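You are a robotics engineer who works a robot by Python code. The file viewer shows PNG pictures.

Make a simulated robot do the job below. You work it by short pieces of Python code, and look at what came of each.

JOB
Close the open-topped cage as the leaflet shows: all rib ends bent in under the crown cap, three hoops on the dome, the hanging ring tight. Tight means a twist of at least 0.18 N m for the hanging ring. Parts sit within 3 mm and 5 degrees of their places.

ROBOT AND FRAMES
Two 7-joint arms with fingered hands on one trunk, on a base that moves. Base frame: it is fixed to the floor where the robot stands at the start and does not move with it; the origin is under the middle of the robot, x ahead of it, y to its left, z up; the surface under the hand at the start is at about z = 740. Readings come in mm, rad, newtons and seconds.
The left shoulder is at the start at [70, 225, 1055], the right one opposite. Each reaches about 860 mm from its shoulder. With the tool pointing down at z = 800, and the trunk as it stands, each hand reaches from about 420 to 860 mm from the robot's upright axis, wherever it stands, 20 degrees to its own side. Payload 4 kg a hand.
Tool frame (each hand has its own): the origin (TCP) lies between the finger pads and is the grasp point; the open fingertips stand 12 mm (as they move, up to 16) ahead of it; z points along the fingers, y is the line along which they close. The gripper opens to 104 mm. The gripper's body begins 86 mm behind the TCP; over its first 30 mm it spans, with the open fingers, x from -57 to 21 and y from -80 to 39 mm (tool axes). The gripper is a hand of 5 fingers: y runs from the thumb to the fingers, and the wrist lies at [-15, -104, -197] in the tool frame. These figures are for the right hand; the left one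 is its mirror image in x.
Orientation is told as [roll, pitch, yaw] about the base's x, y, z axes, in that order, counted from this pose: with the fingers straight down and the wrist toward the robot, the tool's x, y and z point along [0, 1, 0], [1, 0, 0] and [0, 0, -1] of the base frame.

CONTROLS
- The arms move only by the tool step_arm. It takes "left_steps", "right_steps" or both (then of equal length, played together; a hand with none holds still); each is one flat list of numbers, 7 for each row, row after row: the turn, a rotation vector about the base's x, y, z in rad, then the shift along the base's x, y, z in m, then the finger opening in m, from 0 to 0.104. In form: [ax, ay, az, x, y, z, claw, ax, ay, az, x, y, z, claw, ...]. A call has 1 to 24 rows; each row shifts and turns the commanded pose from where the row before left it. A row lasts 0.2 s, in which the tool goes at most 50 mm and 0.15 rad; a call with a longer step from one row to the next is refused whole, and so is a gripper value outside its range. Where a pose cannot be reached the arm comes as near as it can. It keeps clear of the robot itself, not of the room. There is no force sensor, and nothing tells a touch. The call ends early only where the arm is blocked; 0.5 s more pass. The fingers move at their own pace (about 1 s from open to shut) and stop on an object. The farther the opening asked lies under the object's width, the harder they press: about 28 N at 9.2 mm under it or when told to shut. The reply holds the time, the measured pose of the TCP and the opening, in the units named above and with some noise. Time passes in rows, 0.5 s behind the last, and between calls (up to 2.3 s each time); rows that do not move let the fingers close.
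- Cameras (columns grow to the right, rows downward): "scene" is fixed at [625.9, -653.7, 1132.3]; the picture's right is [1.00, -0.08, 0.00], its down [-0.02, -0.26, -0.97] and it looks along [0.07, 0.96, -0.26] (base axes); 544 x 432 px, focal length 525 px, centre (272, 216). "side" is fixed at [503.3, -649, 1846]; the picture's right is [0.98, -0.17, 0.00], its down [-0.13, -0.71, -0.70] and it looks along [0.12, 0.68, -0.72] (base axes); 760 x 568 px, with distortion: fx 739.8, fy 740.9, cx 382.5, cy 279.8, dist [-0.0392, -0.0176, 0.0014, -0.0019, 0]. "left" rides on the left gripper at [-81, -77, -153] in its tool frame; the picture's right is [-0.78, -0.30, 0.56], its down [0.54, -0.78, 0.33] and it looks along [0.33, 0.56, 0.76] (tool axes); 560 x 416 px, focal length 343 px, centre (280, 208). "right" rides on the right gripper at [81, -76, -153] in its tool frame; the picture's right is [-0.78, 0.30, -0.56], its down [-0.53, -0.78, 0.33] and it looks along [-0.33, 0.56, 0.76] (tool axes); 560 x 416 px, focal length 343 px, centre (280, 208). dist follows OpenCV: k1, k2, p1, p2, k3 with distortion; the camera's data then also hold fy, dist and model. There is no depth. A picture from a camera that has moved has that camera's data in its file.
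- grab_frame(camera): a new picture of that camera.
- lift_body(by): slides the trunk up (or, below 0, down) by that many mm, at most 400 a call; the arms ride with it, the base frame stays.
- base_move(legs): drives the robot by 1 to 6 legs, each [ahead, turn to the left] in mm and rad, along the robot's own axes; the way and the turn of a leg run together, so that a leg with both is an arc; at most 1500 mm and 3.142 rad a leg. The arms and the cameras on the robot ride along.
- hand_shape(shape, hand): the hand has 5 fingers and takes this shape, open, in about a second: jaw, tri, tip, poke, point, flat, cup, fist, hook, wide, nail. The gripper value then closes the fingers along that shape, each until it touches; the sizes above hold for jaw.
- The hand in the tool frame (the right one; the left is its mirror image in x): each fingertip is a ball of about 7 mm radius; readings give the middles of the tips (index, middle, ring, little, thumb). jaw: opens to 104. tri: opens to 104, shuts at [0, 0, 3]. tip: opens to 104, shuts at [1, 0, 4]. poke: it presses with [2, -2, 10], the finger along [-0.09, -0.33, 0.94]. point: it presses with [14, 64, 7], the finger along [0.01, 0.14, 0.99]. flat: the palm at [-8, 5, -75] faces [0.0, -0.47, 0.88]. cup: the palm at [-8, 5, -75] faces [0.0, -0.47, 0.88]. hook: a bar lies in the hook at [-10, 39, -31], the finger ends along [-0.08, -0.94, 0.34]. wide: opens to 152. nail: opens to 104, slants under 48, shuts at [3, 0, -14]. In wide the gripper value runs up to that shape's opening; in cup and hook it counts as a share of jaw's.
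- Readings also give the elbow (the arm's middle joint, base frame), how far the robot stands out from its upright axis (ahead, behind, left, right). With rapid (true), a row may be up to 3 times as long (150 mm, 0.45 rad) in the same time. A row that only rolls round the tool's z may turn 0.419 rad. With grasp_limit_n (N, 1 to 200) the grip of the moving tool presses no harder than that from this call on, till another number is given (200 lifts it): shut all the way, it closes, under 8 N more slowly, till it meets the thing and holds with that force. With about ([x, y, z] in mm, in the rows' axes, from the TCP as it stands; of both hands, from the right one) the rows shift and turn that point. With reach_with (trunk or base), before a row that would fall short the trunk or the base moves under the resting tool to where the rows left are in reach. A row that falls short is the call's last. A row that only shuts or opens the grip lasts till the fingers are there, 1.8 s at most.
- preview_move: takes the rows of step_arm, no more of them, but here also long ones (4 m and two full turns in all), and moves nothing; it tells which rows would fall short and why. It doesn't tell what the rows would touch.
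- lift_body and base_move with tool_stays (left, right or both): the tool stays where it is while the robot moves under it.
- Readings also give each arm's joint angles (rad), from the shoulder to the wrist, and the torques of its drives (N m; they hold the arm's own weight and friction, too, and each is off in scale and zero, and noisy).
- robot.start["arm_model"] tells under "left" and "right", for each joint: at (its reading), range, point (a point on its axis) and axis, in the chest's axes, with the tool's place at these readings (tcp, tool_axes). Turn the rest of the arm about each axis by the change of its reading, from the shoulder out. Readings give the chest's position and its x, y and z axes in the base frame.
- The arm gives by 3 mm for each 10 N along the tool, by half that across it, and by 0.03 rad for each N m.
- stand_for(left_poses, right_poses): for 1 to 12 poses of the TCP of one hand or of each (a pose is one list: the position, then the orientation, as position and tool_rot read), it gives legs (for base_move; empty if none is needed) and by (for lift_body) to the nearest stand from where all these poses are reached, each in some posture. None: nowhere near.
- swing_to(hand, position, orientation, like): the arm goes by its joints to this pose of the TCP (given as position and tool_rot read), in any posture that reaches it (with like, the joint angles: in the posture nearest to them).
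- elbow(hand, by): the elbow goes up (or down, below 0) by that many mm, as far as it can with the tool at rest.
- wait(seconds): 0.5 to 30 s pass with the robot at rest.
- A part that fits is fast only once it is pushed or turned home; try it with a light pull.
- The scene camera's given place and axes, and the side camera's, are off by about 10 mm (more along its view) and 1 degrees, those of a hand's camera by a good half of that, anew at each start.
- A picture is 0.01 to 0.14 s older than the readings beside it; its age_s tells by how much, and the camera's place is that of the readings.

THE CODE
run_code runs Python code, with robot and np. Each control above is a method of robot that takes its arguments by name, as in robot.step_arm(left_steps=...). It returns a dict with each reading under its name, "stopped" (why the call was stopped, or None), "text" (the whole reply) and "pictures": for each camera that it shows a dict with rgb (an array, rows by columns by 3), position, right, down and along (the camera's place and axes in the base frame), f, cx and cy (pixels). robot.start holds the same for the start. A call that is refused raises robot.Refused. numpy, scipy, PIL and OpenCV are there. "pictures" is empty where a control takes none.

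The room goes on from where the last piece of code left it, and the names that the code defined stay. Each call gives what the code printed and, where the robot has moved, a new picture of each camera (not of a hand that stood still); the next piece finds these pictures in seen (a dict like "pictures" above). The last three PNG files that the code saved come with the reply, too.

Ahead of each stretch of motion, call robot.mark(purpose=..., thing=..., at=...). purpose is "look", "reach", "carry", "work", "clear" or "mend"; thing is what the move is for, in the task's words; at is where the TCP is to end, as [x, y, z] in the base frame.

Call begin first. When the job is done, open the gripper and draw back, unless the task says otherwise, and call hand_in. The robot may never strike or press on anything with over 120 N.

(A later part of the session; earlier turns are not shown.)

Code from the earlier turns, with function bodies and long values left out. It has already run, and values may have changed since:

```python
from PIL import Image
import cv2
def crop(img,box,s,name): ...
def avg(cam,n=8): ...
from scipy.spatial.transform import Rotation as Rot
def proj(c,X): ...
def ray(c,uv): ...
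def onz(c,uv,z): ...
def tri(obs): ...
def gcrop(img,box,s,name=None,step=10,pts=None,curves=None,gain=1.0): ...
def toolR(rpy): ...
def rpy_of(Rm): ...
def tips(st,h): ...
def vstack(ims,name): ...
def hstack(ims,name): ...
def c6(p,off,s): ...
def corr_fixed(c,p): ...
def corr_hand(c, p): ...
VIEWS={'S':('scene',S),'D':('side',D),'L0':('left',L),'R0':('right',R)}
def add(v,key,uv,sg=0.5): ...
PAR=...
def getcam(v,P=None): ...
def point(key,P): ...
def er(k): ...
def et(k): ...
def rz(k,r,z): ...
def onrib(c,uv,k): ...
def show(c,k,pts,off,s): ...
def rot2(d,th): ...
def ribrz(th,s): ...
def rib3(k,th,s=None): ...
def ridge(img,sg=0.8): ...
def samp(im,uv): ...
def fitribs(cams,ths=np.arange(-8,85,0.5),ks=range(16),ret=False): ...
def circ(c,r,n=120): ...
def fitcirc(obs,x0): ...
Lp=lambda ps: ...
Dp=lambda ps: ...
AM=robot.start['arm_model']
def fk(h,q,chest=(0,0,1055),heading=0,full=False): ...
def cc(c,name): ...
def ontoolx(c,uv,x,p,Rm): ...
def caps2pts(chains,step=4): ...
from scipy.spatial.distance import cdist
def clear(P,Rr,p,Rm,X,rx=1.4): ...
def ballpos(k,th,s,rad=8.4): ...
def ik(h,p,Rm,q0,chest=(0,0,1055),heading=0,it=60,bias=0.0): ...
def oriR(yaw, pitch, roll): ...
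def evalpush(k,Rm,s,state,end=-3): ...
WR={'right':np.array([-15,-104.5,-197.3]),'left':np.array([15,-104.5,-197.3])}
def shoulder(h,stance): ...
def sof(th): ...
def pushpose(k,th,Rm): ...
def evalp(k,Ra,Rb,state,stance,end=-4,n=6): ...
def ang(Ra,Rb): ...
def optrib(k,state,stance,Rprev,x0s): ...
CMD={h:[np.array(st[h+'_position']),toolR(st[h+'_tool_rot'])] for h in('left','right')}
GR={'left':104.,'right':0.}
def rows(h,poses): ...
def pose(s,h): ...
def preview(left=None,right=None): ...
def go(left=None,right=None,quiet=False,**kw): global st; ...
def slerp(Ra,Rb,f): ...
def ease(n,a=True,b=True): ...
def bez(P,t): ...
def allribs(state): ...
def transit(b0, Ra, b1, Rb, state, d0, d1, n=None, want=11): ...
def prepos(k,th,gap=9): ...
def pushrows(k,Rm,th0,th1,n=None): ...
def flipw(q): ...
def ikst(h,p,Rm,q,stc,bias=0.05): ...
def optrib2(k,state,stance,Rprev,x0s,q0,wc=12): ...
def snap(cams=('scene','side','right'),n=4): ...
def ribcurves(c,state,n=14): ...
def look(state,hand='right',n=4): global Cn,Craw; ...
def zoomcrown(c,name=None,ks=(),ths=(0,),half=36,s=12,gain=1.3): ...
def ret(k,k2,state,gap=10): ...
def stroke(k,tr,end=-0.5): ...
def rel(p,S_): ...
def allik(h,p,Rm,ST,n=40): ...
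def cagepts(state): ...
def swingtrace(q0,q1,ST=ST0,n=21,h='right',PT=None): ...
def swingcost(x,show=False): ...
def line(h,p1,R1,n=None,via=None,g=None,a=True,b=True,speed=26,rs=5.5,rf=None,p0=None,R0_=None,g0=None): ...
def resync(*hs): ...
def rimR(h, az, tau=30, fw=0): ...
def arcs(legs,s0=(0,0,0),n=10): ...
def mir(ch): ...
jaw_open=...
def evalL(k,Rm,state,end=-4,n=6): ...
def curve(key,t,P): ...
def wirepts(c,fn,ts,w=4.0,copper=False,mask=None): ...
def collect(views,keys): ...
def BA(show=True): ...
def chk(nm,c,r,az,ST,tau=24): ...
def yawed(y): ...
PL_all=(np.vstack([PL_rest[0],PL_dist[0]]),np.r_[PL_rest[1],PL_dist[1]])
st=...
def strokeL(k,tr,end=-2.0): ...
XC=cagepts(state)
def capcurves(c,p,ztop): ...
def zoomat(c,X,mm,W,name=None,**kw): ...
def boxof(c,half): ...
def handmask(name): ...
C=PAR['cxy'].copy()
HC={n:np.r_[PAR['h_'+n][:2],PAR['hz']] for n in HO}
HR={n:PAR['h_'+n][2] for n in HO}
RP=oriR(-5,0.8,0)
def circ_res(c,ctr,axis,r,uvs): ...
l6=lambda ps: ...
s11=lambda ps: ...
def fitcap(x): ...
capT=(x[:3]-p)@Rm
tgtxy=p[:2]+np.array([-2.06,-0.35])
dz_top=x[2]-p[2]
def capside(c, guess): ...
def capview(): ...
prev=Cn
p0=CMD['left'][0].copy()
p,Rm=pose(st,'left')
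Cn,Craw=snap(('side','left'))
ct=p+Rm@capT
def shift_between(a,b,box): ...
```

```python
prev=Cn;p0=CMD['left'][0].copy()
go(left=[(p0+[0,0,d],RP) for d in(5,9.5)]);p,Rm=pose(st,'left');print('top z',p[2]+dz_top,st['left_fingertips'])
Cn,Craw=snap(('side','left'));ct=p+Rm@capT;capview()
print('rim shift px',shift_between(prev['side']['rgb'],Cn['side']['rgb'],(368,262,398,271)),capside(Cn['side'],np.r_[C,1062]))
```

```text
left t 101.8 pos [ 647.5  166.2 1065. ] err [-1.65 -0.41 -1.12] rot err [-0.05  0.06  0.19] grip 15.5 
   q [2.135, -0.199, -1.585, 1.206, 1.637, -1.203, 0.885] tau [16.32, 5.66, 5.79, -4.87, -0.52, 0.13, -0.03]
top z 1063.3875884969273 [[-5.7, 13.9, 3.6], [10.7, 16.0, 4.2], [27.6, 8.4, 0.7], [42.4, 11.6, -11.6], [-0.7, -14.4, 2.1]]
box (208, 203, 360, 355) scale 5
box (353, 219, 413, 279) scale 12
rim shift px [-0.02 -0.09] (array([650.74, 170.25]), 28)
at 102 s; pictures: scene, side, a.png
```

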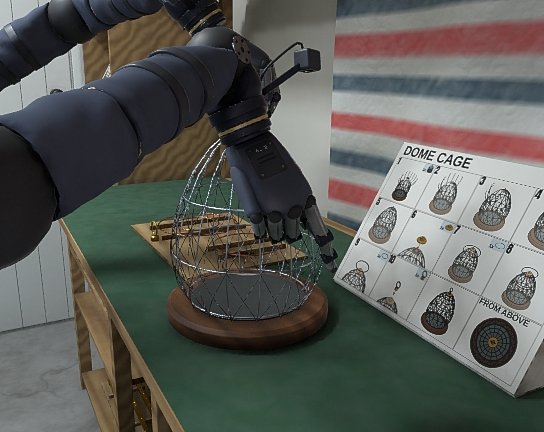

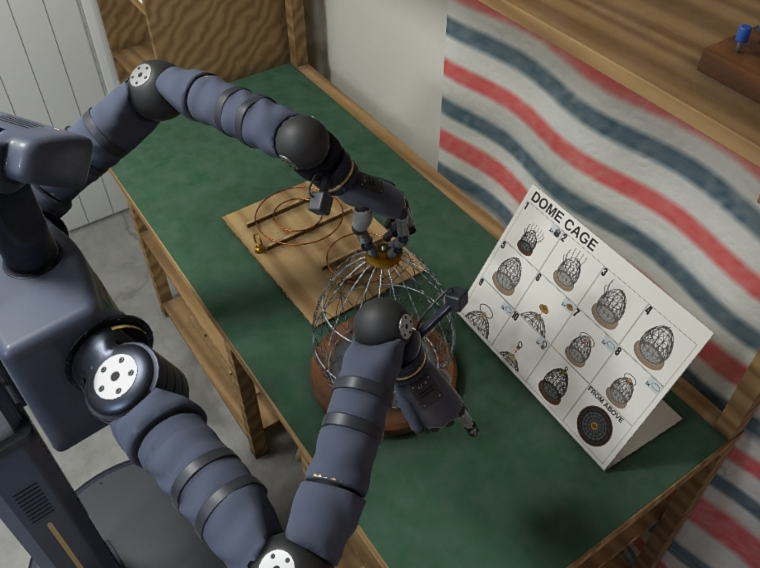

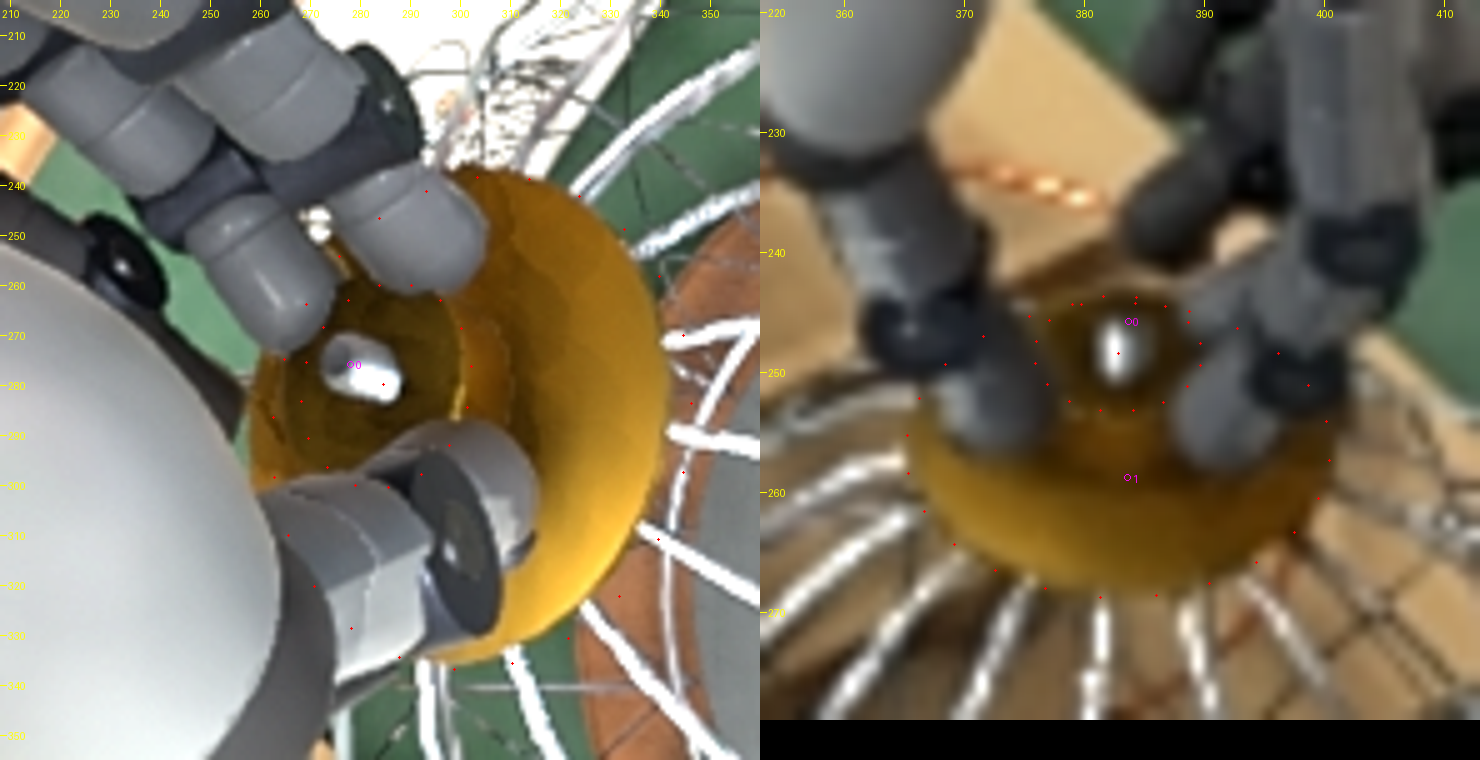

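```python
p0=CMD['left'][0].copy()+[0.8,0,-1.5]
robot.mark(purpose="clear",thing="crown cap",at=[float(p0[0]-15),float(p0[1]+45),float(p0[2]+45)])
pa=p0+np.array([-12,40,48.])
go(left=[(p0,RP,30),(p0+[0,0,1],RP,30)]+line('left',pa,oriR(8,0,-4),via=[p0+[0,0,35]],n=4,g=30,p0=p0+[0,0,1]))
Cn,Craw=snap(('side','left'));VIEWS['L7']=('left',Craw['left']);CapView=Cn
ct=np.r_[C,1062.5];hstack([zoomat(Cn['left'],ct,45,800,None,curves=capcurves(Cn['left'],ct,ct[2]),pts=proj(Cn['left'],[[*C,1068.8]]),gain=1.3),zoomat(Cn['side'],[*C,1055],45,700,None,curves=capcurves(Cn['side'],ct,ct[2]),pts=proj(Cn['side'],[[*C,1068.8],[*C,1041]]),gain=1.5)],'a.png')
robot.mark(purpose="reach",thing="large hoop",at=[567,530,765])
st=robot.hand_shape(shape='jaw',hand='right');GR['right']=104;print(st['right_fingertips'],st['right_grip_width'],st['right_position'],st['chest position'])
```

```text
left t 103.4 pos [ 637.2  208.4 1112.5] err [-0.75  1.79 -0.12] rot err [-0.09  0.16 -0.04] grip 29.2 
   q [2.213, -0.117, -1.569, 1.203, 1.693, -1.311, 1.031] tau [15.39, 3.71, 5.72, -5.2, -0.4, 0.55, -0.02]
box (302, 178, 450, 326) scale 5
box (353, 222, 413, 282) scale 12
[[5.0, 57.9, 2.3], [-11.2, 55.5, 4.3], [-26.7, 50.6, 2.7], [-42.3, 45.8, -13.1], [0.9, -53.3, 2.8]] 97.7 [700.3, -40.6, 938.9] [114.3, 126.6, 1054.5]
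at 104 s; pictures: scene, left, side, a.png
```

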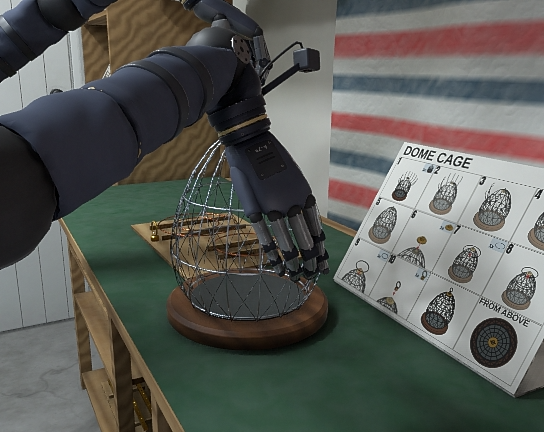

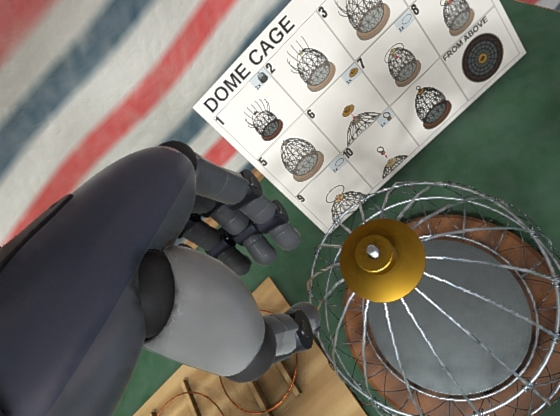

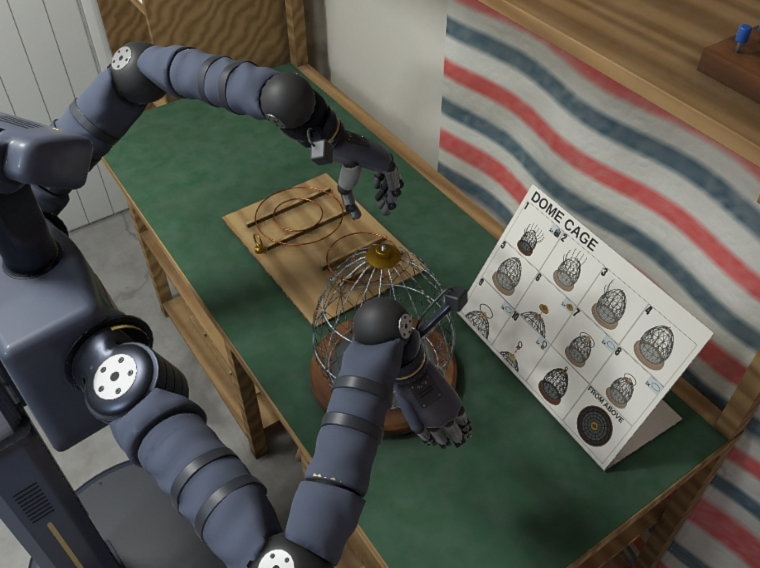

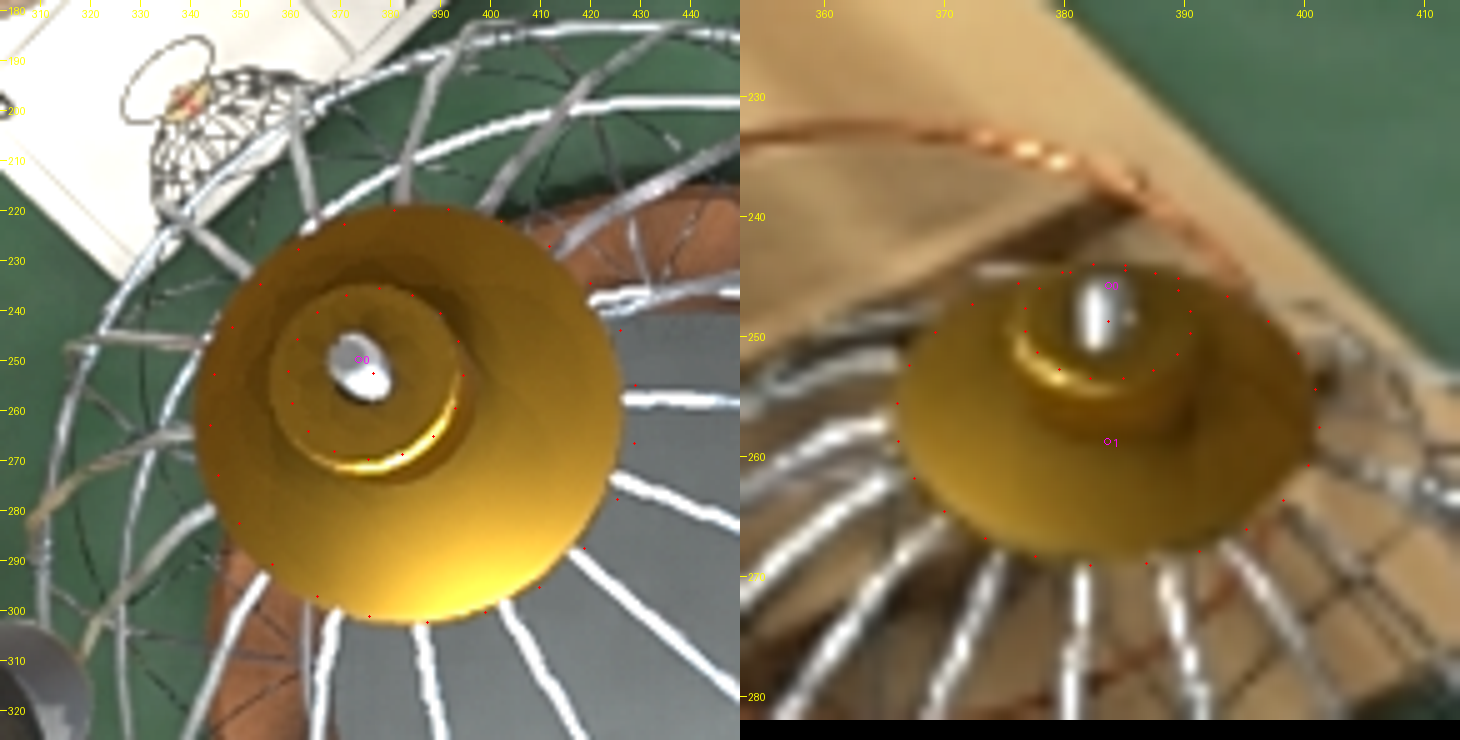

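```python
Cn,Craw=snap(('scene','side','left','right'),3)
Image.fromarray(Cn['side']['rgb'].astype(np.uint8)).resize((1520,1136),Image.BICUBIC).save('a.png')
hstack([Image.fromarray(Cn['left']['rgb'].astype(np.uint8)),Image.fromarray(Cn['right']['rgb'].astype(np.uint8))]).save('b.png') if True else None
Image.fromarray(Cn['scene']['rgb'].astype(np.uint8)).resize((1088,864),Image.BICUBIC).save('c.png')
```

```text
Traceback (most recent call last):
  File "code73", line 3, in <module>
    hstack([Image.fromarray(Cn['left']['rgb'].astype(np.uint8)),Image.fromarray(Cn['right']['rgb'].astype(np.uint8))]).save('b.png') if True else None
    ~~~~~~^^^^^^^^^^^^^^^^^^^^^^^^^^^^^^^^^^^^^^^^^^^^^^^^^^^^^^^^^^^^^^^^^^^^^^^^^^^^^^^^^^^^^^^^^^^^^^^^^^^^^^^^^^^^
TypeError: hstack() missing 1 required positional argument: 'name'
at 104 s; pictures: a.png
```

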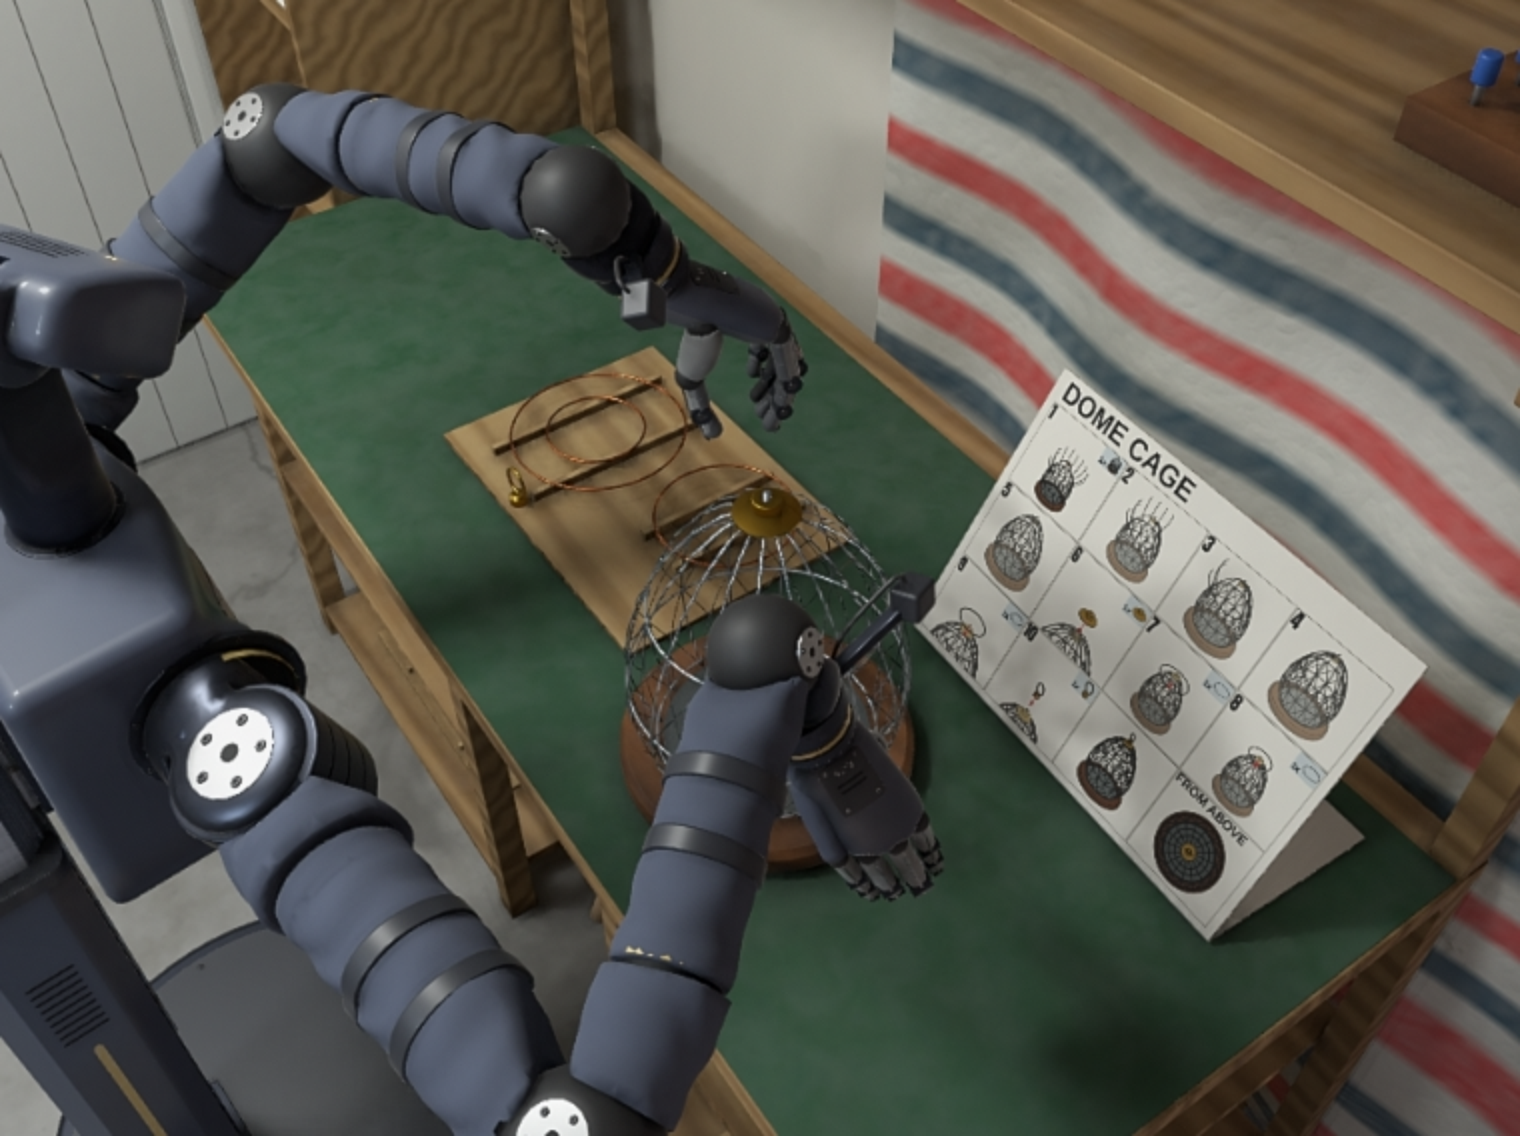

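```python
print(jaw_open)
hstack([Image.fromarray(Cn['left']['rgb'].astype(np.uint8)),Image.fromarray(Cn['right']['rgb'].astype(np.uint8))],'b.png')
gcrop(Cn['side']['rgb'],(440,170,730,480),4,'c.png',step=0)
print(np.array(AM['left']['range']),np.array(AM['right']['range']),WR)
```

```text
[[((9, 31, -78), 10), ((7, 52, -40), 8.5), ((6.2, 57, -22), 8)], [((-10, 33, -79), 10), ((-10, 58, -42), 8.5), ((-11, 61, -14), 7.7), ((-11, 59, 4.5), 7)], [((-27, 30, -80), 10), ((-28, 53, -43), 8.5), ((-28, 60, -17), 7.7), ((-28, 59.5, 0.3), 7)], [((-44, 21, -80), 10), ((-43, 41, -52), 8), ((-43, 52, -33), 7.5), ((-43, 57, -19), 7)], [((5, -35, -95), 18), ((2, -47, -52), 13), ((0, -55, -22), 9), ((0, -59, 2), 8)], [((-42, 20, -85), 14), ((-42, -50, -115), 18)], [((-26, 20, -85), 14), ((-26, -50, -115), 18)], [((-10, 20, -85), 14), ((-10, -50, -115), 18)], [((5, 20, -85), 14), ((5, -50, -115), 18)], [((-15, -60, -138), 40), ((-15, -104, -197), 45)], [((20, -76, -153), 15), ((81, -76, -153), 25)]]
[[-1.15  2.97]
 [-0.4   2.57]
 [-2.57  2.57]
 [ 0.03  2.51]
 [-2.86  2.86]
 [-2.01  2.01]
 [-3.    3.  ]] [[-1.15  2.97]
 [-0.4   2.57]
 [-2.57  2.57]
 [ 0.03  2.51]
 [-2.86  2.86]
 [-2.01  2.01]
 [-3.    3.  ]] {'right': array([ -15. , -104.5, -197.3]), 'left': array([  15. , -104.5, -197.3])}
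at 104 s; pictures: b.png, c.png
```

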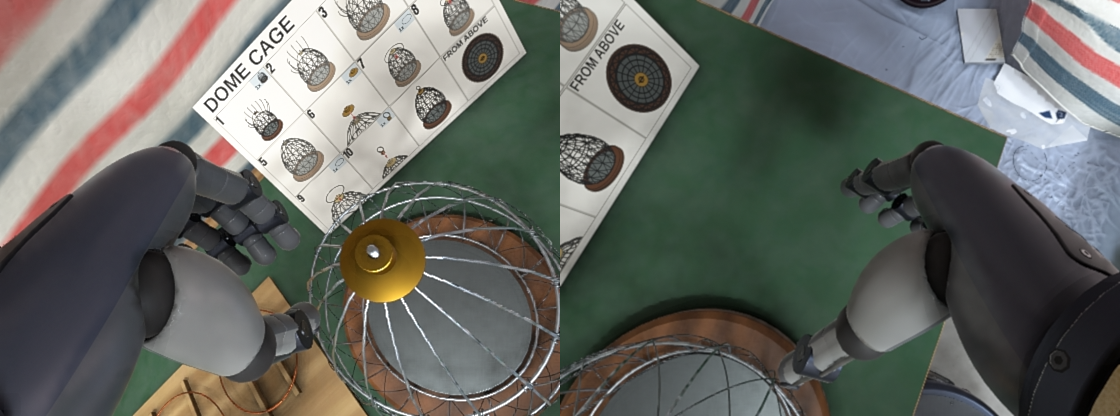

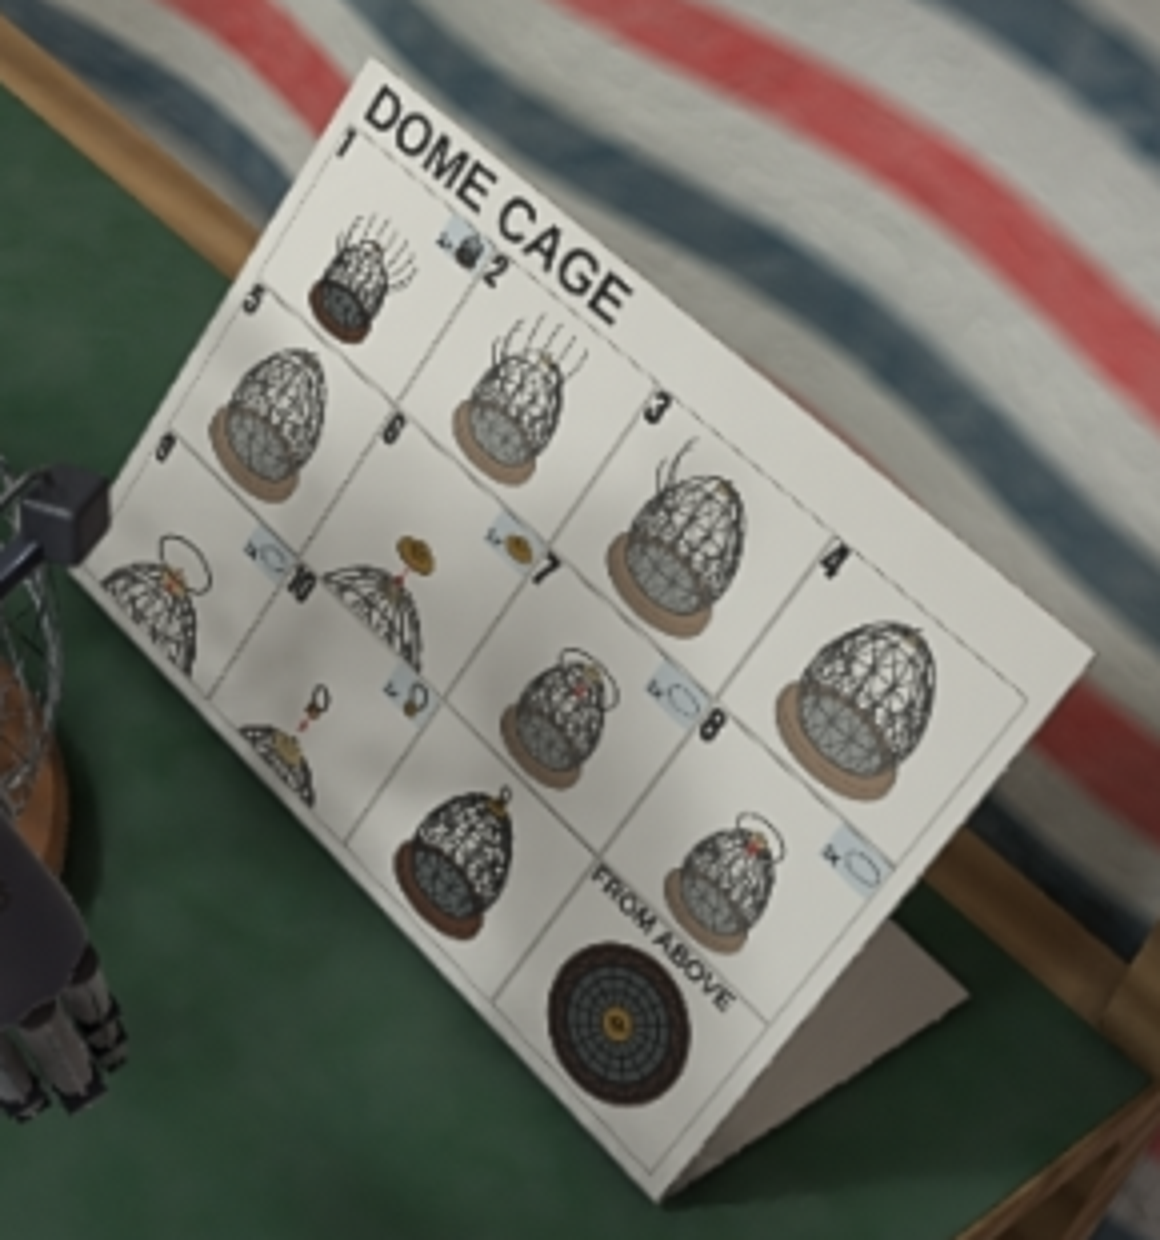

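```python
PR_all=caps2pts(jaw_open)
def stance():
    x,y,hd=st['robot x, y, heading'];cp=st['chest position'];ax=st['chest axes'][0]
    return (cp[0],cp[1],float(np.arctan2(ax[1],ax[0])),cp[2])
def segd(a,b,X):
    t=np.clip((X-a)@(b-a)/np.sum((b-a)**2),0,1);return np.linalg.norm(X-a-t[:,None]*(b-a),axis=1).min()
def sim(h,ps,q,ST,show=True,bias=0.1):
    PT=PL_all if h=='left' else PR_all;out=[]
    for i,p in enumerate(ps):
        q,e1,e2,m=ikst(h,p[0],p[1],q,ST,bias)
        _,_,pts,_=fk(h,q,(ST[0],ST[1],ST[3]),ST[2],True)
        ca=min(segd(pts[1],pts[3],XC)-58,segd(pts[3],pts[5],XC)-50)
        out.append((q,pts))
        if show:print(i,p[0].round(),'e',round(e1),'m',m.min().round(2),'q',q.round(2),'hand',round(clear(*PT,p[0],p[1],XC)),'arm',round(ca),'elb',pts[3].round())
    return out
def handgap(pl,pr):
    A=pl[0]+PL_all[0]@pl[1].T;B=pr[0]+PR_all[0]@pr[1].T
    return (cdist(A,B)-PL_all[1][:,None]-PR_all[1][None]).min()
print(XC.min(0),XC.max(0),len(XC))
STn=stance();print(STn)
print(rimR('right',-72.5,24,20)[0].round(2),rimR('right',-72.5,24,-20)[0].round(2))
def about_base(p,Rm,d):
    b=np.r_[st['robot x, y, heading'][:2],0];Rz=Rot.from_euler('z',d).as_matrix();return b+Rz@(p-b),Rz@Rm
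AZ=-76;dturn=0.155
tg={}
for h,a in(('right',AZ),('left',AZ+180)):
    Rm,o=rimR(h,a,24);p=HC['big']+o*HR['big'];tg[h]=about_base(p+[0,0,100],Rm,-dturn);print(h,p,tg[h][0])
```

```text
[529.68  47.54 858.  ] [ 773.68  291.54 1066.  ] 920
(114.3, 126.6, 0.5304210340058501, 1054.5)
[[ 0.9   0.41  0.18]
 [ 0.28 -0.83  0.48]
 [ 0.34 -0.38 -0.86]] [[ 0.9   0.14 -0.42]
 [ 0.28 -0.91  0.29]
 [-0.34 -0.38 -0.86]]
right [565.57 529.22 761.76] [622.68 454.9  861.76]
left [518.42 718.33 761.76] [605.29 649.02 861.76]
at 104 s; pictures: none, as the robot has not moved
```

```python
from scipy.interpolate import CubicSpline,PchipInterpolator
def spl(h,wps,n,g=None,a=True,b=True,p0=None,R0_=None,prof=None):
    # wps: list of (p,R or None)
    P=np.array([CMD[h][0] if p0 is None else p0]+[w[0] for w in wps],float);Rs=[CMD[h][1] if R0_ is None else R0_]+[w[1] for w in wps]
    u=np.r_[0,np.cumsum(np.linalg.norm(np.diff(P,axis=0),axis=1)**0.8)];cs=CubicSpline(u,P,bc_type='natural')
    uu=np.linspace(0,u[-1],600);B=cs(uu);s=np.r_[0,np.cumsum(np.linalg.norm(np.diff(B,axis=0),axis=1))]
    ks=[(np.interp(u[i],uu,s),Rs[i]) for i in range(len(P)) if Rs[i] is not None];o=[]
    for f in (ease(n,a,b) if prof is None else prof):
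        si=f*s[-1];j=min(max(np.searchsorted([k[0] for k in ks],si)-1,0),len(ks)-2)
        Rm=slerp(ks[j][1],ks[j+1][1],np.clip((si-ks[j][0])/(ks[j+1][0]-ks[j][0]),0,1))
        o.append((cs(np.interp(si,s,uu)),Rm)+(() if g is None else (g,)))
    return o
def steps(h,ps):
    r=np.array(rows(h,ps)).reshape(-1,7);return np.linalg.norm(r[:,3:6],axis=1).max()*1000,np.linalg.norm(r[:,:3],axis=1).max()
Rf=rimR('right',-72.5,24,20)[0]
pr=spl('right',[((690,0,1040),Rf),((668,90,1100),Rf),((650,180,1104),Rf),((637,300,1065),None),((627,415,950),None),tg['right']],24,g=16)
pl=spl('left',[((640,340,1100),None),((622,540,1010),None),tg['left']],24,g=16,prof=np.r_[ease(20),[1]*4])
print(steps('right',pr),steps('left',pl))
o1=sim('right',pr,np.array(st['right_joint angles']),STn);o2=sim('left',pl,np.array(st['left_joint angles']),STn)
print([round(handgap(a,b)) for a,b in zip(pl,pr)])
print(preview(left=pl,right=pr))
```

```text
(np.float64(40.05364536081424), np.float64(0.04219537059300543)) (np.float64(37.05284484687101), np.float64(0.10612990179876694))
0 [699. -37. 952.] e 0 m 0.22 q [ 1.94  1.58 -1.58  2.16 -1.79  1.79 -0.8 ] hand 53 arm 165 elb [ 468. -310. 1060.]
1 [698. -33. 967.] e 0 m 0.17 q [ 1.96  1.56 -1.55  2.15 -1.76  1.83 -0.8 ] hand 54 arm 172 elb [ 475. -305. 1064.]
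2 [697. -27. 986.] e 0 m 0.12 q [ 1.99  1.52 -1.52  2.13 -1.73  1.88 -0.79] hand 57 arm 182 elb [ 484. -299. 1071.]
3 [ 695.  -18. 1008.] e 0 m 0.08 q [ 2.08  1.47 -1.55  2.1  -1.69  1.93 -0.77] hand 61 arm 193 elb [ 494. -290. 1081.]
4 [ 691.   -6. 1032.] e 0 m 0.04 q [ 2.23  1.4  -1.66  2.07 -1.63  1.96 -0.74] hand 64 arm 204 elb [ 503. -280. 1099.]
5 [ 687.   13. 1055.] e 0 m 0.04 q [ 2.39  1.32 -1.79  2.03 -1.56  1.96 -0.69] hand 66 arm 213 elb [ 510. -267. 1126.]
6 [ 681.   37. 1075.] e 0 m 0.06 q [ 2.5   1.22 -1.89  2.   -1.48  1.94 -0.64] hand 66 arm 215 elb [ 515. -251. 1157.]
7 [ 673.   67. 1092.] e 0 m 0.09 q [ 2.54  1.1  -1.92  1.96 -1.42  1.92 -0.58] hand 61 arm 216 elb [ 519. -229. 1187.]
8 [ 665.  102. 1103.] e 0 m 0.13 q [ 2.55  0.99 -1.94  1.92 -1.36  1.88 -0.51] hand 52 arm 216 elb [ 523. -203. 1214.]
9 [ 657.  139. 1107.] e 0 m 0.17 q [ 2.53  0.87 -1.94  1.88 -1.31  1.84 -0.45] hand 52 arm 213 elb [ 527. -172. 1236.]
10 [ 650.  178. 1104.] e 0 m 0.21 q [ 2.5   0.76 -1.94  1.84 -1.28  1.8  -0.39] hand 29 arm 207 elb [ 531. -139. 1252.]
11 [ 645.  217. 1097.] e 0 m 0.24 q [ 2.46  0.64 -1.95  1.75 -1.23  1.77 -0.34] hand -1 arm 201 elb [ 535. -100. 1265.]
12 [ 641.  255. 1086.] e 0 m 0.27 q [ 2.42  0.53 -1.96  1.66 -1.19  1.74 -0.3 ] hand 6 arm 192 elb [ 538.  -60. 1270.]
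13 [ 638.  291. 1070.] e 0 m 0.29 q [ 2.36  0.42 -1.96  1.56 -1.16  1.72 -0.27] hand 15 arm 181 elb [ 541.  -21. 1268.]
14 [ 635.  324. 1050.] e 0 m 0.31 q [ 2.3   0.33 -1.96  1.47 -1.14  1.7  -0.25] hand 26 arm 167 elb [ 543.   14. 1260.]
15 [ 633.  352. 1026.] e 0 m 0.32 q [ 2.23  0.25 -1.97  1.38 -1.13  1.68 -0.24] hand 37 arm 153 elb [ 545.   46. 1248.]
16 [ 630.  377. 1001.] e 0 m 0.34 q [ 2.17  0.17 -1.98  1.3  -1.12  1.67 -0.23] hand 47 arm 137 elb [ 546.   73. 1233.]
17 [629. 398. 976.] e 0 m 0.35 q [ 2.11  0.11 -1.99  1.22 -1.11  1.65 -0.22] hand 58 arm 123 elb [ 546.   97. 1216.]
18 [627. 414. 951.] e 0 m 0.37 q [ 2.05  0.06 -2.    1.15 -1.11  1.64 -0.22] hand 66 arm 110 elb [ 546.  117. 1199.]
19 [626. 427. 928.] e 0 m 0.38 q [ 1.99  0.02 -2.    1.09 -1.11  1.63 -0.22] hand 71 arm 98 elb [ 545.  133. 1182.]
20 [625. 437. 906.] e 0 m 0.38 q [ 1.93 -0.01 -1.99  1.03 -1.13  1.63 -0.22] hand 74 arm 87 elb [ 545.  145. 1164.]
21 [624. 445. 888.] e 0 m 0.36 q [ 1.88 -0.04 -1.98  0.98 -1.15  1.63 -0.23] hand 79 arm 74 elb [ 545.  154. 1148.]
22 [623. 451. 873.] e 0 m 0.34 q [ 1.84 -0.06 -1.97  0.93 -1.17  1.63 -0.23] hand 86 arm 63 elb [ 544.  162. 1135.]
23 [623. 455. 862.] e 0 m 0.33 q [ 1.81 -0.08 -1.96  0.9  -1.18  1.64 -0.24] hand 87 arm 55 elb [ 543.  167. 1124.]
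0 [ 638.  218. 1112.] e 0 m 0.3 q [ 2.21 -0.1  -1.58  1.21  1.69 -1.32  1.05] hand 70 arm 227 elb [ 313.  443. 1250.]
1 [ 639.  234. 1111.] e 0 m 0.33 q [ 2.21 -0.07 -1.59  1.21  1.7  -1.33  1.07] hand 77 arm 230 elb [ 311.  451. 1249.]
2 [ 640.  254. 1110.] e 0 m 0.36 q [ 2.2  -0.04 -1.6   1.22  1.7  -1.35  1.09] hand 86 arm 234 elb [ 308.  460. 1248.]
3 [ 640.  278. 1109.] e 0 m 0.39 q [ 2.19 -0.01 -1.61  1.22  1.7  -1.37  1.11] hand 95 arm 239 elb [ 304.  471. 1247.]
4 [ 640.  305. 1106.] e 0 m 0.43 q [ 2.19  0.03 -1.63  1.22  1.7  -1.39  1.14] hand 105 arm 246 elb [ 299.  484. 1244.]
5 [ 640.  336. 1101.] e 0 m 0.47 q [ 2.18  0.07 -1.65  1.22  1.7  -1.42  1.17] hand 118 arm 255 elb [ 295.  497. 1241.]
6 [ 639.  368. 1094.] e 0 m 0.52 q [ 2.16  0.11 -1.68  1.21  1.7  -1.44  1.21] hand 134 arm 266 elb [ 289.  510. 1237.]
7 [ 637.  401. 1084.] e 0 m 0.55 q [ 2.15  0.16 -1.71  1.21  1.7  -1.46  1.24] hand 152 arm 275 elb [ 284.  524. 1231.]
8 [ 634.  435. 1072.] e 0 m 0.53 q [ 2.13  0.2  -1.74  1.2   1.7  -1.47  1.28] hand 168 arm 284 elb [ 279.  538. 1224.]
9 [ 631.  469. 1057.] e 0 m 0.52 q [ 2.1   0.24 -1.77  1.18  1.69 -1.49  1.32] hand 186 arm 294 elb [ 274.  550. 1216.]
10 [ 627.  501. 1038.] e 0 m 0.51 q [ 2.07  0.28 -1.8   1.16  1.69 -1.5   1.35] hand 204 arm 302 elb [ 271.  561. 1206.]
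11 [ 623.  531. 1018.] e 0 m 0.51 q [ 2.04  0.31 -1.82  1.14  1.68 -1.5   1.39] hand 221 arm 310 elb [ 269.  571. 1195.]
12 [620. 557. 994.] e 0 m 0.51 q [ 2.    0.33 -1.85  1.11  1.68 -1.5   1.44] hand 236 arm 316 elb [ 268.  579. 1183.]
13 [617. 579. 970.] e 0 m 0.51 q [ 1.96  0.34 -1.87  1.08  1.67 -1.5   1.48] hand 247 arm 320 elb [ 269.  585. 1170.]
14 [614. 597. 946.] e 0 m 0.51 q [ 1.92  0.35 -1.88  1.04  1.66 -1.5   1.52] hand 257 arm 323 elb [ 271.  590. 1156.]
15 [611. 612. 923.] e 0 m 0.5 q [ 1.87  0.36 -1.88  1.    1.65 -1.5   1.55] hand 267 arm 327 elb [ 273.  594. 1142.]
16 [609. 625. 903.] e 0 m 0.5 q [ 1.83  0.36 -1.88  0.96  1.64 -1.5   1.58] hand 276 arm 330 elb [ 276.  596. 1129.]
17 [608. 635. 886.] e 0 m 0.5 q [ 1.79  0.36 -1.87  0.92  1.63 -1.51  1.6 ] hand 286 arm 334 elb [ 279.  596. 1117.]
18 [606. 643. 872.] e 0 m 0.5 q [ 1.76  0.35 -1.87  0.88  1.62 -1.51  1.61] hand 292 arm 337 elb [ 282.  596. 1108.]
19 [605. 649. 862.] e 0 m 0.5 q [ 1.74  0.35 -1.86  0.85  1.62 -1.51  1.62] hand 297 arm 340 elb [ 284.  596. 1101.]
20 [605. 649. 862.] e 0 m 0.5 q [ 1.74  0.35 -1.86  0.85  1.61 -1.51  1.62] hand 297 arm 340 elb [ 284.  596. 1101.]
21 [605. 649. 862.] e 0 m 0.5 q [ 1.73  0.35 -1.86  0.85  1.61 -1.51  1.62] hand 297 arm 340 elb [ 284.  596. 1101.]
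22 [605. 649. 862.] e 0 m 0.5 q [ 1.73  0.35 -1.86  0.85  1.61 -1.51  1.62] hand 297 arm 340 elb [ 284.  596. 1101.]
23 [605. 649. 862.] e 0 m 0.5 q [ 1.73  0.35 -1.86  0.85  1.61 -1.51  1.62] hand 297 arm 340 elb [ 284.  596. 1101.]
[152, 153, 157, 164, 173, 184, 195, 200, 204, 203, 198, 193, 186, 179, 168, 156, 147, 138, 127, 115, 97, 83, 75, 69]
every row is in reach
at 104 s; pictures: scene, side
```

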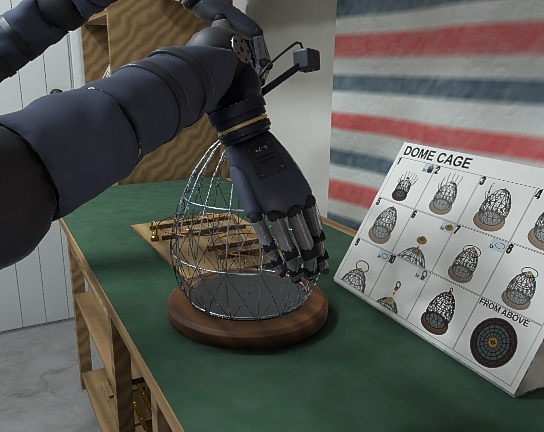

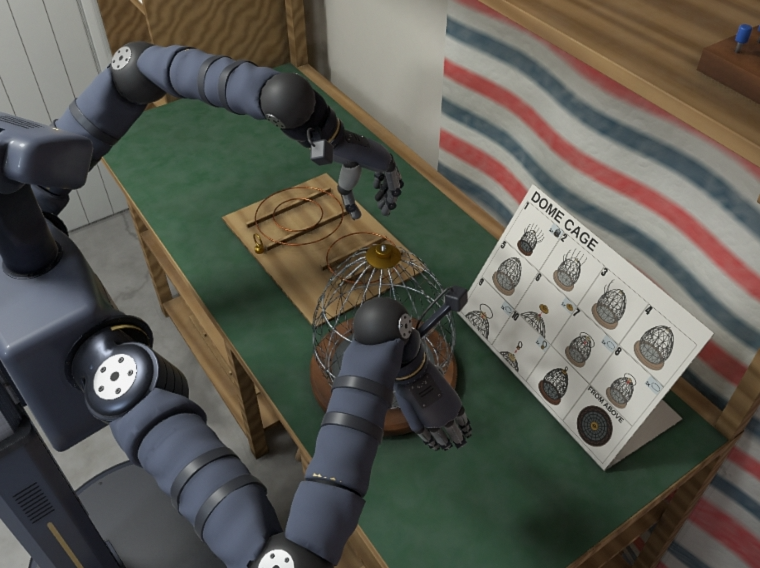

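```python
def jawmodel(g,h):
    d=(104-g)/2;ch=[]
    for i,c in enumerate(jaw_open):
        if i<5:
            sg=1 if i<4 else -1;c2=[]
            if i==0:c=list(c)+[((6,59,3),7)]
            for (p,r) in c:
                f=np.clip((p[2]+82)/85,0,1) if i!=3 else np.clip((p[2]+82)/66,0,1)
                c2.append(((p[0],p[1]-sg*d*f,p[2]+(6*f*d/52 if i==3 else 0)),r))
            c=c2
        ch.append([((-p[0] if h=='left' else p[0],p[1],p[2]),r) for p,r in c])
    return caps2pts(ch)
def sim(h,ps,q,ST,show=True,bias=0.1,g=None,X=None):
    out=[];X=XC if X is None else X
    for i,p in enumerate(ps):
        PT=jawmodel(g if g is not None else (p[2] if len(p)>2 else GR[h]),h)
        q,e1,e2,m=ikst(h,p[0],p[1],q,ST,bias)
        _,_,pts,_=fk(h,q,(ST[0],ST[1],ST[3]),ST[2],True)
        ca=min(segd(pts[1],pts[3],X)-58,segd(pts[3],pts[5],X)-50)
        out.append((q,pts,e1,m.min(),clear(*PT,p[0],p[1],X),ca))
        if show:print(i,p[0].round(),'e',round(e1),'m',m.min().round(2),'q',q.round(2),'hand',round(out[-1][4]),'arm',round(ca),'elb',pts[3].round())
    if not show:print(h,'maxerr',round(max(o[2] for o in out)),'min margin',min(o[3] for o in out).round(2),'hand',[round(o[4]) for o in out],'arm',round(min(o[5] for o in out)),'q end',q.round(2),'elb',pts[3].round())
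    return out
pr=spl('right',[((690,5,1035),Rf),((668,100,1105),Rf),((648,205,1118),Rf),((636,320,1070),None),((627,420,950),None),tg['right']],24,g=16)
o1=sim('right',pr,np.array(st['right_joint angles']),STn,False);sim('right',pr,np.array(st['right_joint angles']),STn,False,g=104)
ST2=(STn[0],STn[1],STn[2]+dturn,STn[3])
for h,a,q in(('right',AZ,o1[-1][0]),('left',AZ+180,o2[-1][0])):
    Rm,o=rimR(h,a,24);p=HC['big']+o*HR['big'];sim(h,[(p+[0,0,z],Rm,16) for z in(100,50,0)],q,ST2)
print(steps('right',pr),preview(left=pl,right=pr))
```

```text
right maxerr 0 min margin 0.06 hand [85, 83, 82, 81, 80, 77, 72, 67, 57, 44, 32, 44, 58, 66, 72, 75, 80, 85, 91, 95, 96, 97, 98, 99] arm 55 q end [ 1.81 -0.08 -1.96  0.9  -1.18  1.64 -0.24] elb [ 543.  167. 1124.]
right maxerr 0 min margin 0.06 hand [52, 52, 53, 55, 58, 59, 61, 56, 55, 56, 35, 10, 23, 30, 39, 48, 55, 64, 70, 74, 75, 80, 86, 87] arm 55 q end [ 1.81 -0.08 -1.96  0.9  -1.18  1.64 -0.24] elb [ 543.  167. 1124.]
0 [566. 529. 862.] e 0 m 0.33 q [ 1.81 -0.07 -1.96  0.9  -1.18  1.64 -0.23] hand 181 arm 73 elb [ 532.  233. 1124.]
1 [566. 529. 812.] e 0 m 0.33 q [ 1.7  -0.07 -1.93  0.9  -1.28  1.59 -0.21] hand 176 arm 46 elb [ 537.  235. 1090.]
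2 [566. 529. 762.] e 0 m 0.33 q [ 1.59 -0.08 -1.9   0.87 -1.39  1.55 -0.21] hand 179 arm 23 elb [ 537.  238. 1054.]
0 [518. 718. 862.] e 0 m 0.5 q [ 1.73  0.35 -1.86  0.86  1.61 -1.51  1.62] hand 418 arm 419 elb [ 209.  616. 1101.]
1 [518. 718. 812.] e 0 m 0.56 q [ 1.64  0.35 -1.83  0.86  1.55 -1.45  1.64] hand 406 arm 402 elb [ 210.  619. 1072.]
2 [518. 718. 762.] e 0 m 0.61 q [ 1.54  0.34 -1.79  0.83  1.48 -1.39  1.65] hand 394 arm 390 elb [ 213.  617. 1040.]
(np.float64(40.75051260823377), np.float64(0.04408612054951985)) every row is in reach
at 104 s; pictures: scene, side
```

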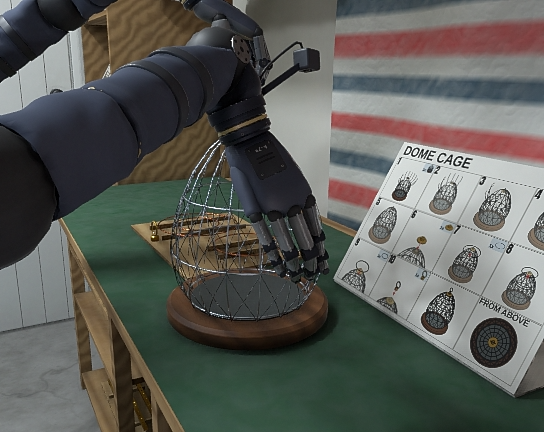

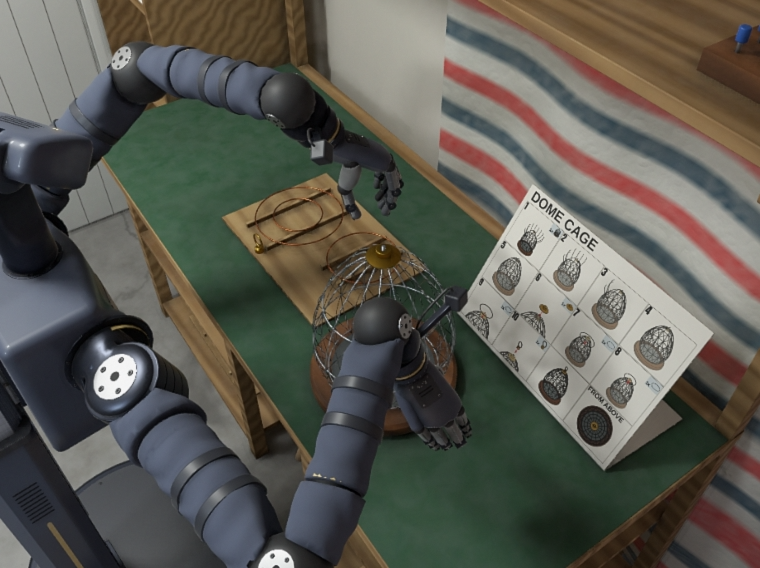

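```python
robot.mark(purpose='reach',thing='large hoop',at=[565.6,529.2,762])
go(left=pl,right=pr)
print(st['right_elbow'],st['left_elbow'],st['chest position'])
ok=st['stopped'] is None and st['right_elbow'][2]>1080
if ok:
    st=robot.base_move(legs=[[0,dturn]]);resync();print(st['text'])
```

```text
left t 109.9 pos [605.5 648.4 861.7] err [ 0.21 -0.62 -0.06] rot err [-0.07  0.1   0.17] grip 16.0 
   q [1.778, 0.332, -1.977, 0.853, 1.714, -1.463, 1.616] tau [21.57, -0.91, 4.83, -3.12, -0.24, -0.07, 0.03]
right t 109.9 pos [623.7 456.3 861.4] err [ 1.02  1.4  -0.36] rot err [ 0.1   0.22 -0.17] grip 14.8 
   q [1.751, -0.054, -1.836, 0.895, -1.302, 1.695, -0.218] tau [18.17, 2.94, 6.82, -1.82, 0.04, 0.13, 0.24]
[548.6, 167.8, 1107.6] [286.9, 597.3, 1112.3] [114.2, 126.8, 1054.1]
time: 111.2
left_position: [519.7, 718.9, 860.4]
left_tool_rot: [0.002, 0.419, 1.812]
left_grip_width: 16.0
left_shape: jaw
left_fingertips: [[-5.8, 15.2, 4.7], [11.1, 15.0, 4.2], [26.4, 16.7, 0.5], [42.3, 17.0, -11.9], [0.4, -15.8, 3.7]]
left_joint angles: [1.778, 0.33, -1.976, 0.852, 1.712, -1.464, 1.614]
left_joint torques: [21.79, -0.89, 4.72, -3.27, -0.21, 0.05, 0.06]
left_elbow: [215.6, 614.2, 1110.9]
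right_position: [568.7, 529.3, 861.0]
right_tool_rot: [-0.003, 0.42, -1.333]
right_grip_width: 14.8
right_shape: jaw
right_fingertips: [[6.3, 15.2, 4.6], [-10.6, 14.9, 3.8], [-26.9, 16.5, 0.3], [-43.2, 17.9, -12.1], [0.3, -15.4, 2.8]]
right_joint angles: [1.751, -0.054, -1.836, 0.895, -1.304, 1.693, -0.218]
right_joint torques: [17.62, 2.78, 6.86, -2.05, 0.01, 0.22, 0.21]
right_elbow: [538.7, 229.5, 1110.4]
trunk travel left (down, up): [-549.0, 391.0]
robot x, y, heading: [114.6, 127.9, 0.684]
stands out: [739.0, 270.0, 392.0, 308.0]
chest position: [113.4, 127.9, 1054.5]
chest axes: [[0.7753, 0.6316, -0.0001], [-0.6316, 0.7753, -0.0006], [-0.0003, 0.0005, 1.0]]
at 111 s; pictures: scene, right, left, side
```

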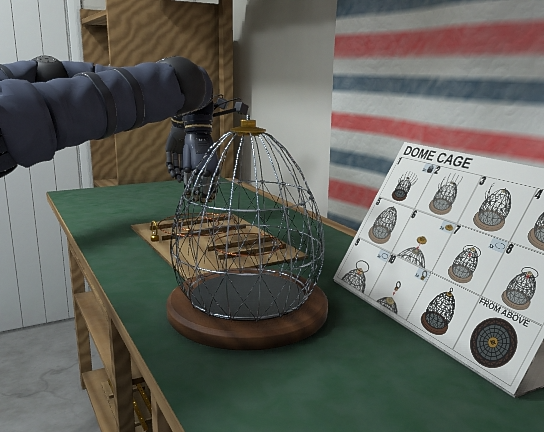

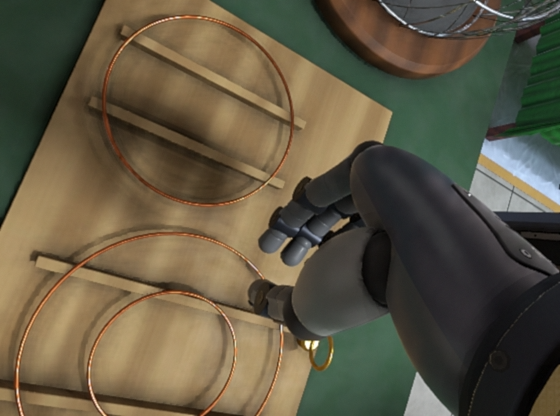

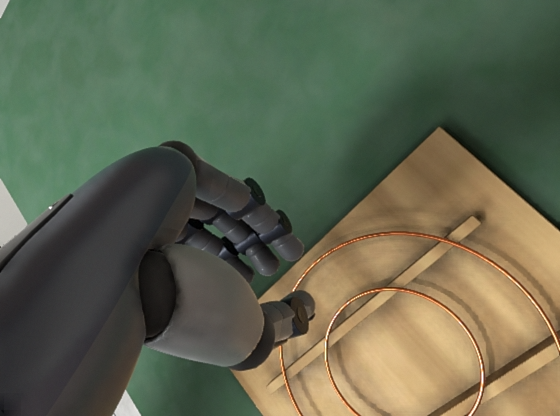

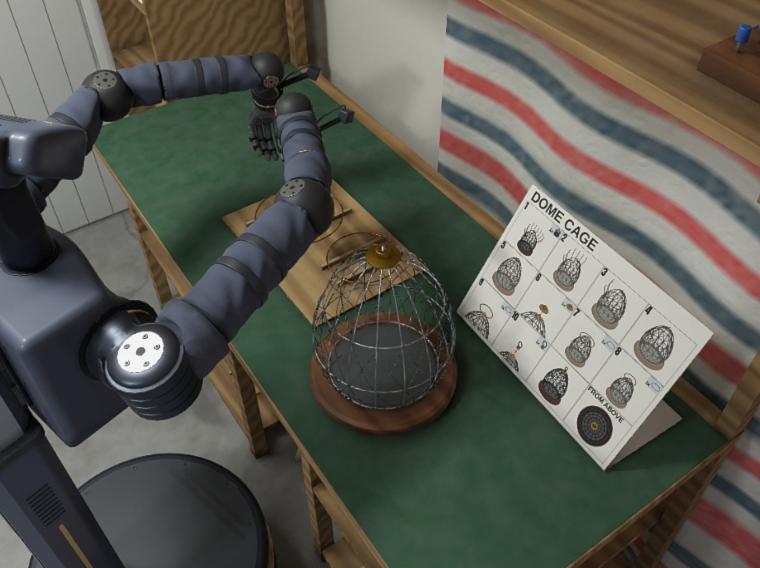

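```python
Cn,Craw=snap(('scene','side','left','right'),4)
print(list(VIEWS))
ims=[]
for h in('right','left'):
    c=Cn[h];ims.append(gcrop(c['rgb'],(0,0,400,416) if h=='right' else (200,100,560,416),2.4,None,step=20,curves=[proj(c,circ(HC[k],HR[k],60)) for k in HC]))
hstack(ims,'a.png')
gcrop(Cn['right']['rgb'],(280,320,350,390),10,'b.png')
print(PAR.keys())
```

```text
['S', 'D', 'L0', 'R0', 'R1', 'R2', 'R3', 'R4', 'R5', 'R6', 'L1', 'R7', 'R8', 'R9', 'R10', 'L2', 'L3', 'L4', 'L5', 'L6', 'L7']
dict_keys(['cxy', 'ph', 'top', 'mid', 'bot', 'stud', 'disc', 'scene', 'side', 'left', 'right', 'f_lbl', 'f_lbr', 'f_ltl', 'f_B1', 'f_B2', 'f_cap', 'e_L0', 'e_R0', 'h_big', 'h_mid', 'h_small', 'hz', 'f_B3', 'f_B4', 'e_R1', 'e_R2', 'e_R3', 'e_R4', 'e_R5', 'e_R6', 'e_L1', 'e_R7', 'e_R8', 'e_R9', 'e_R10', 'e_L2', 'e_L3', 'e_L4', 'e_L5'])
at 111 s; pictures: a.png, b.png
```

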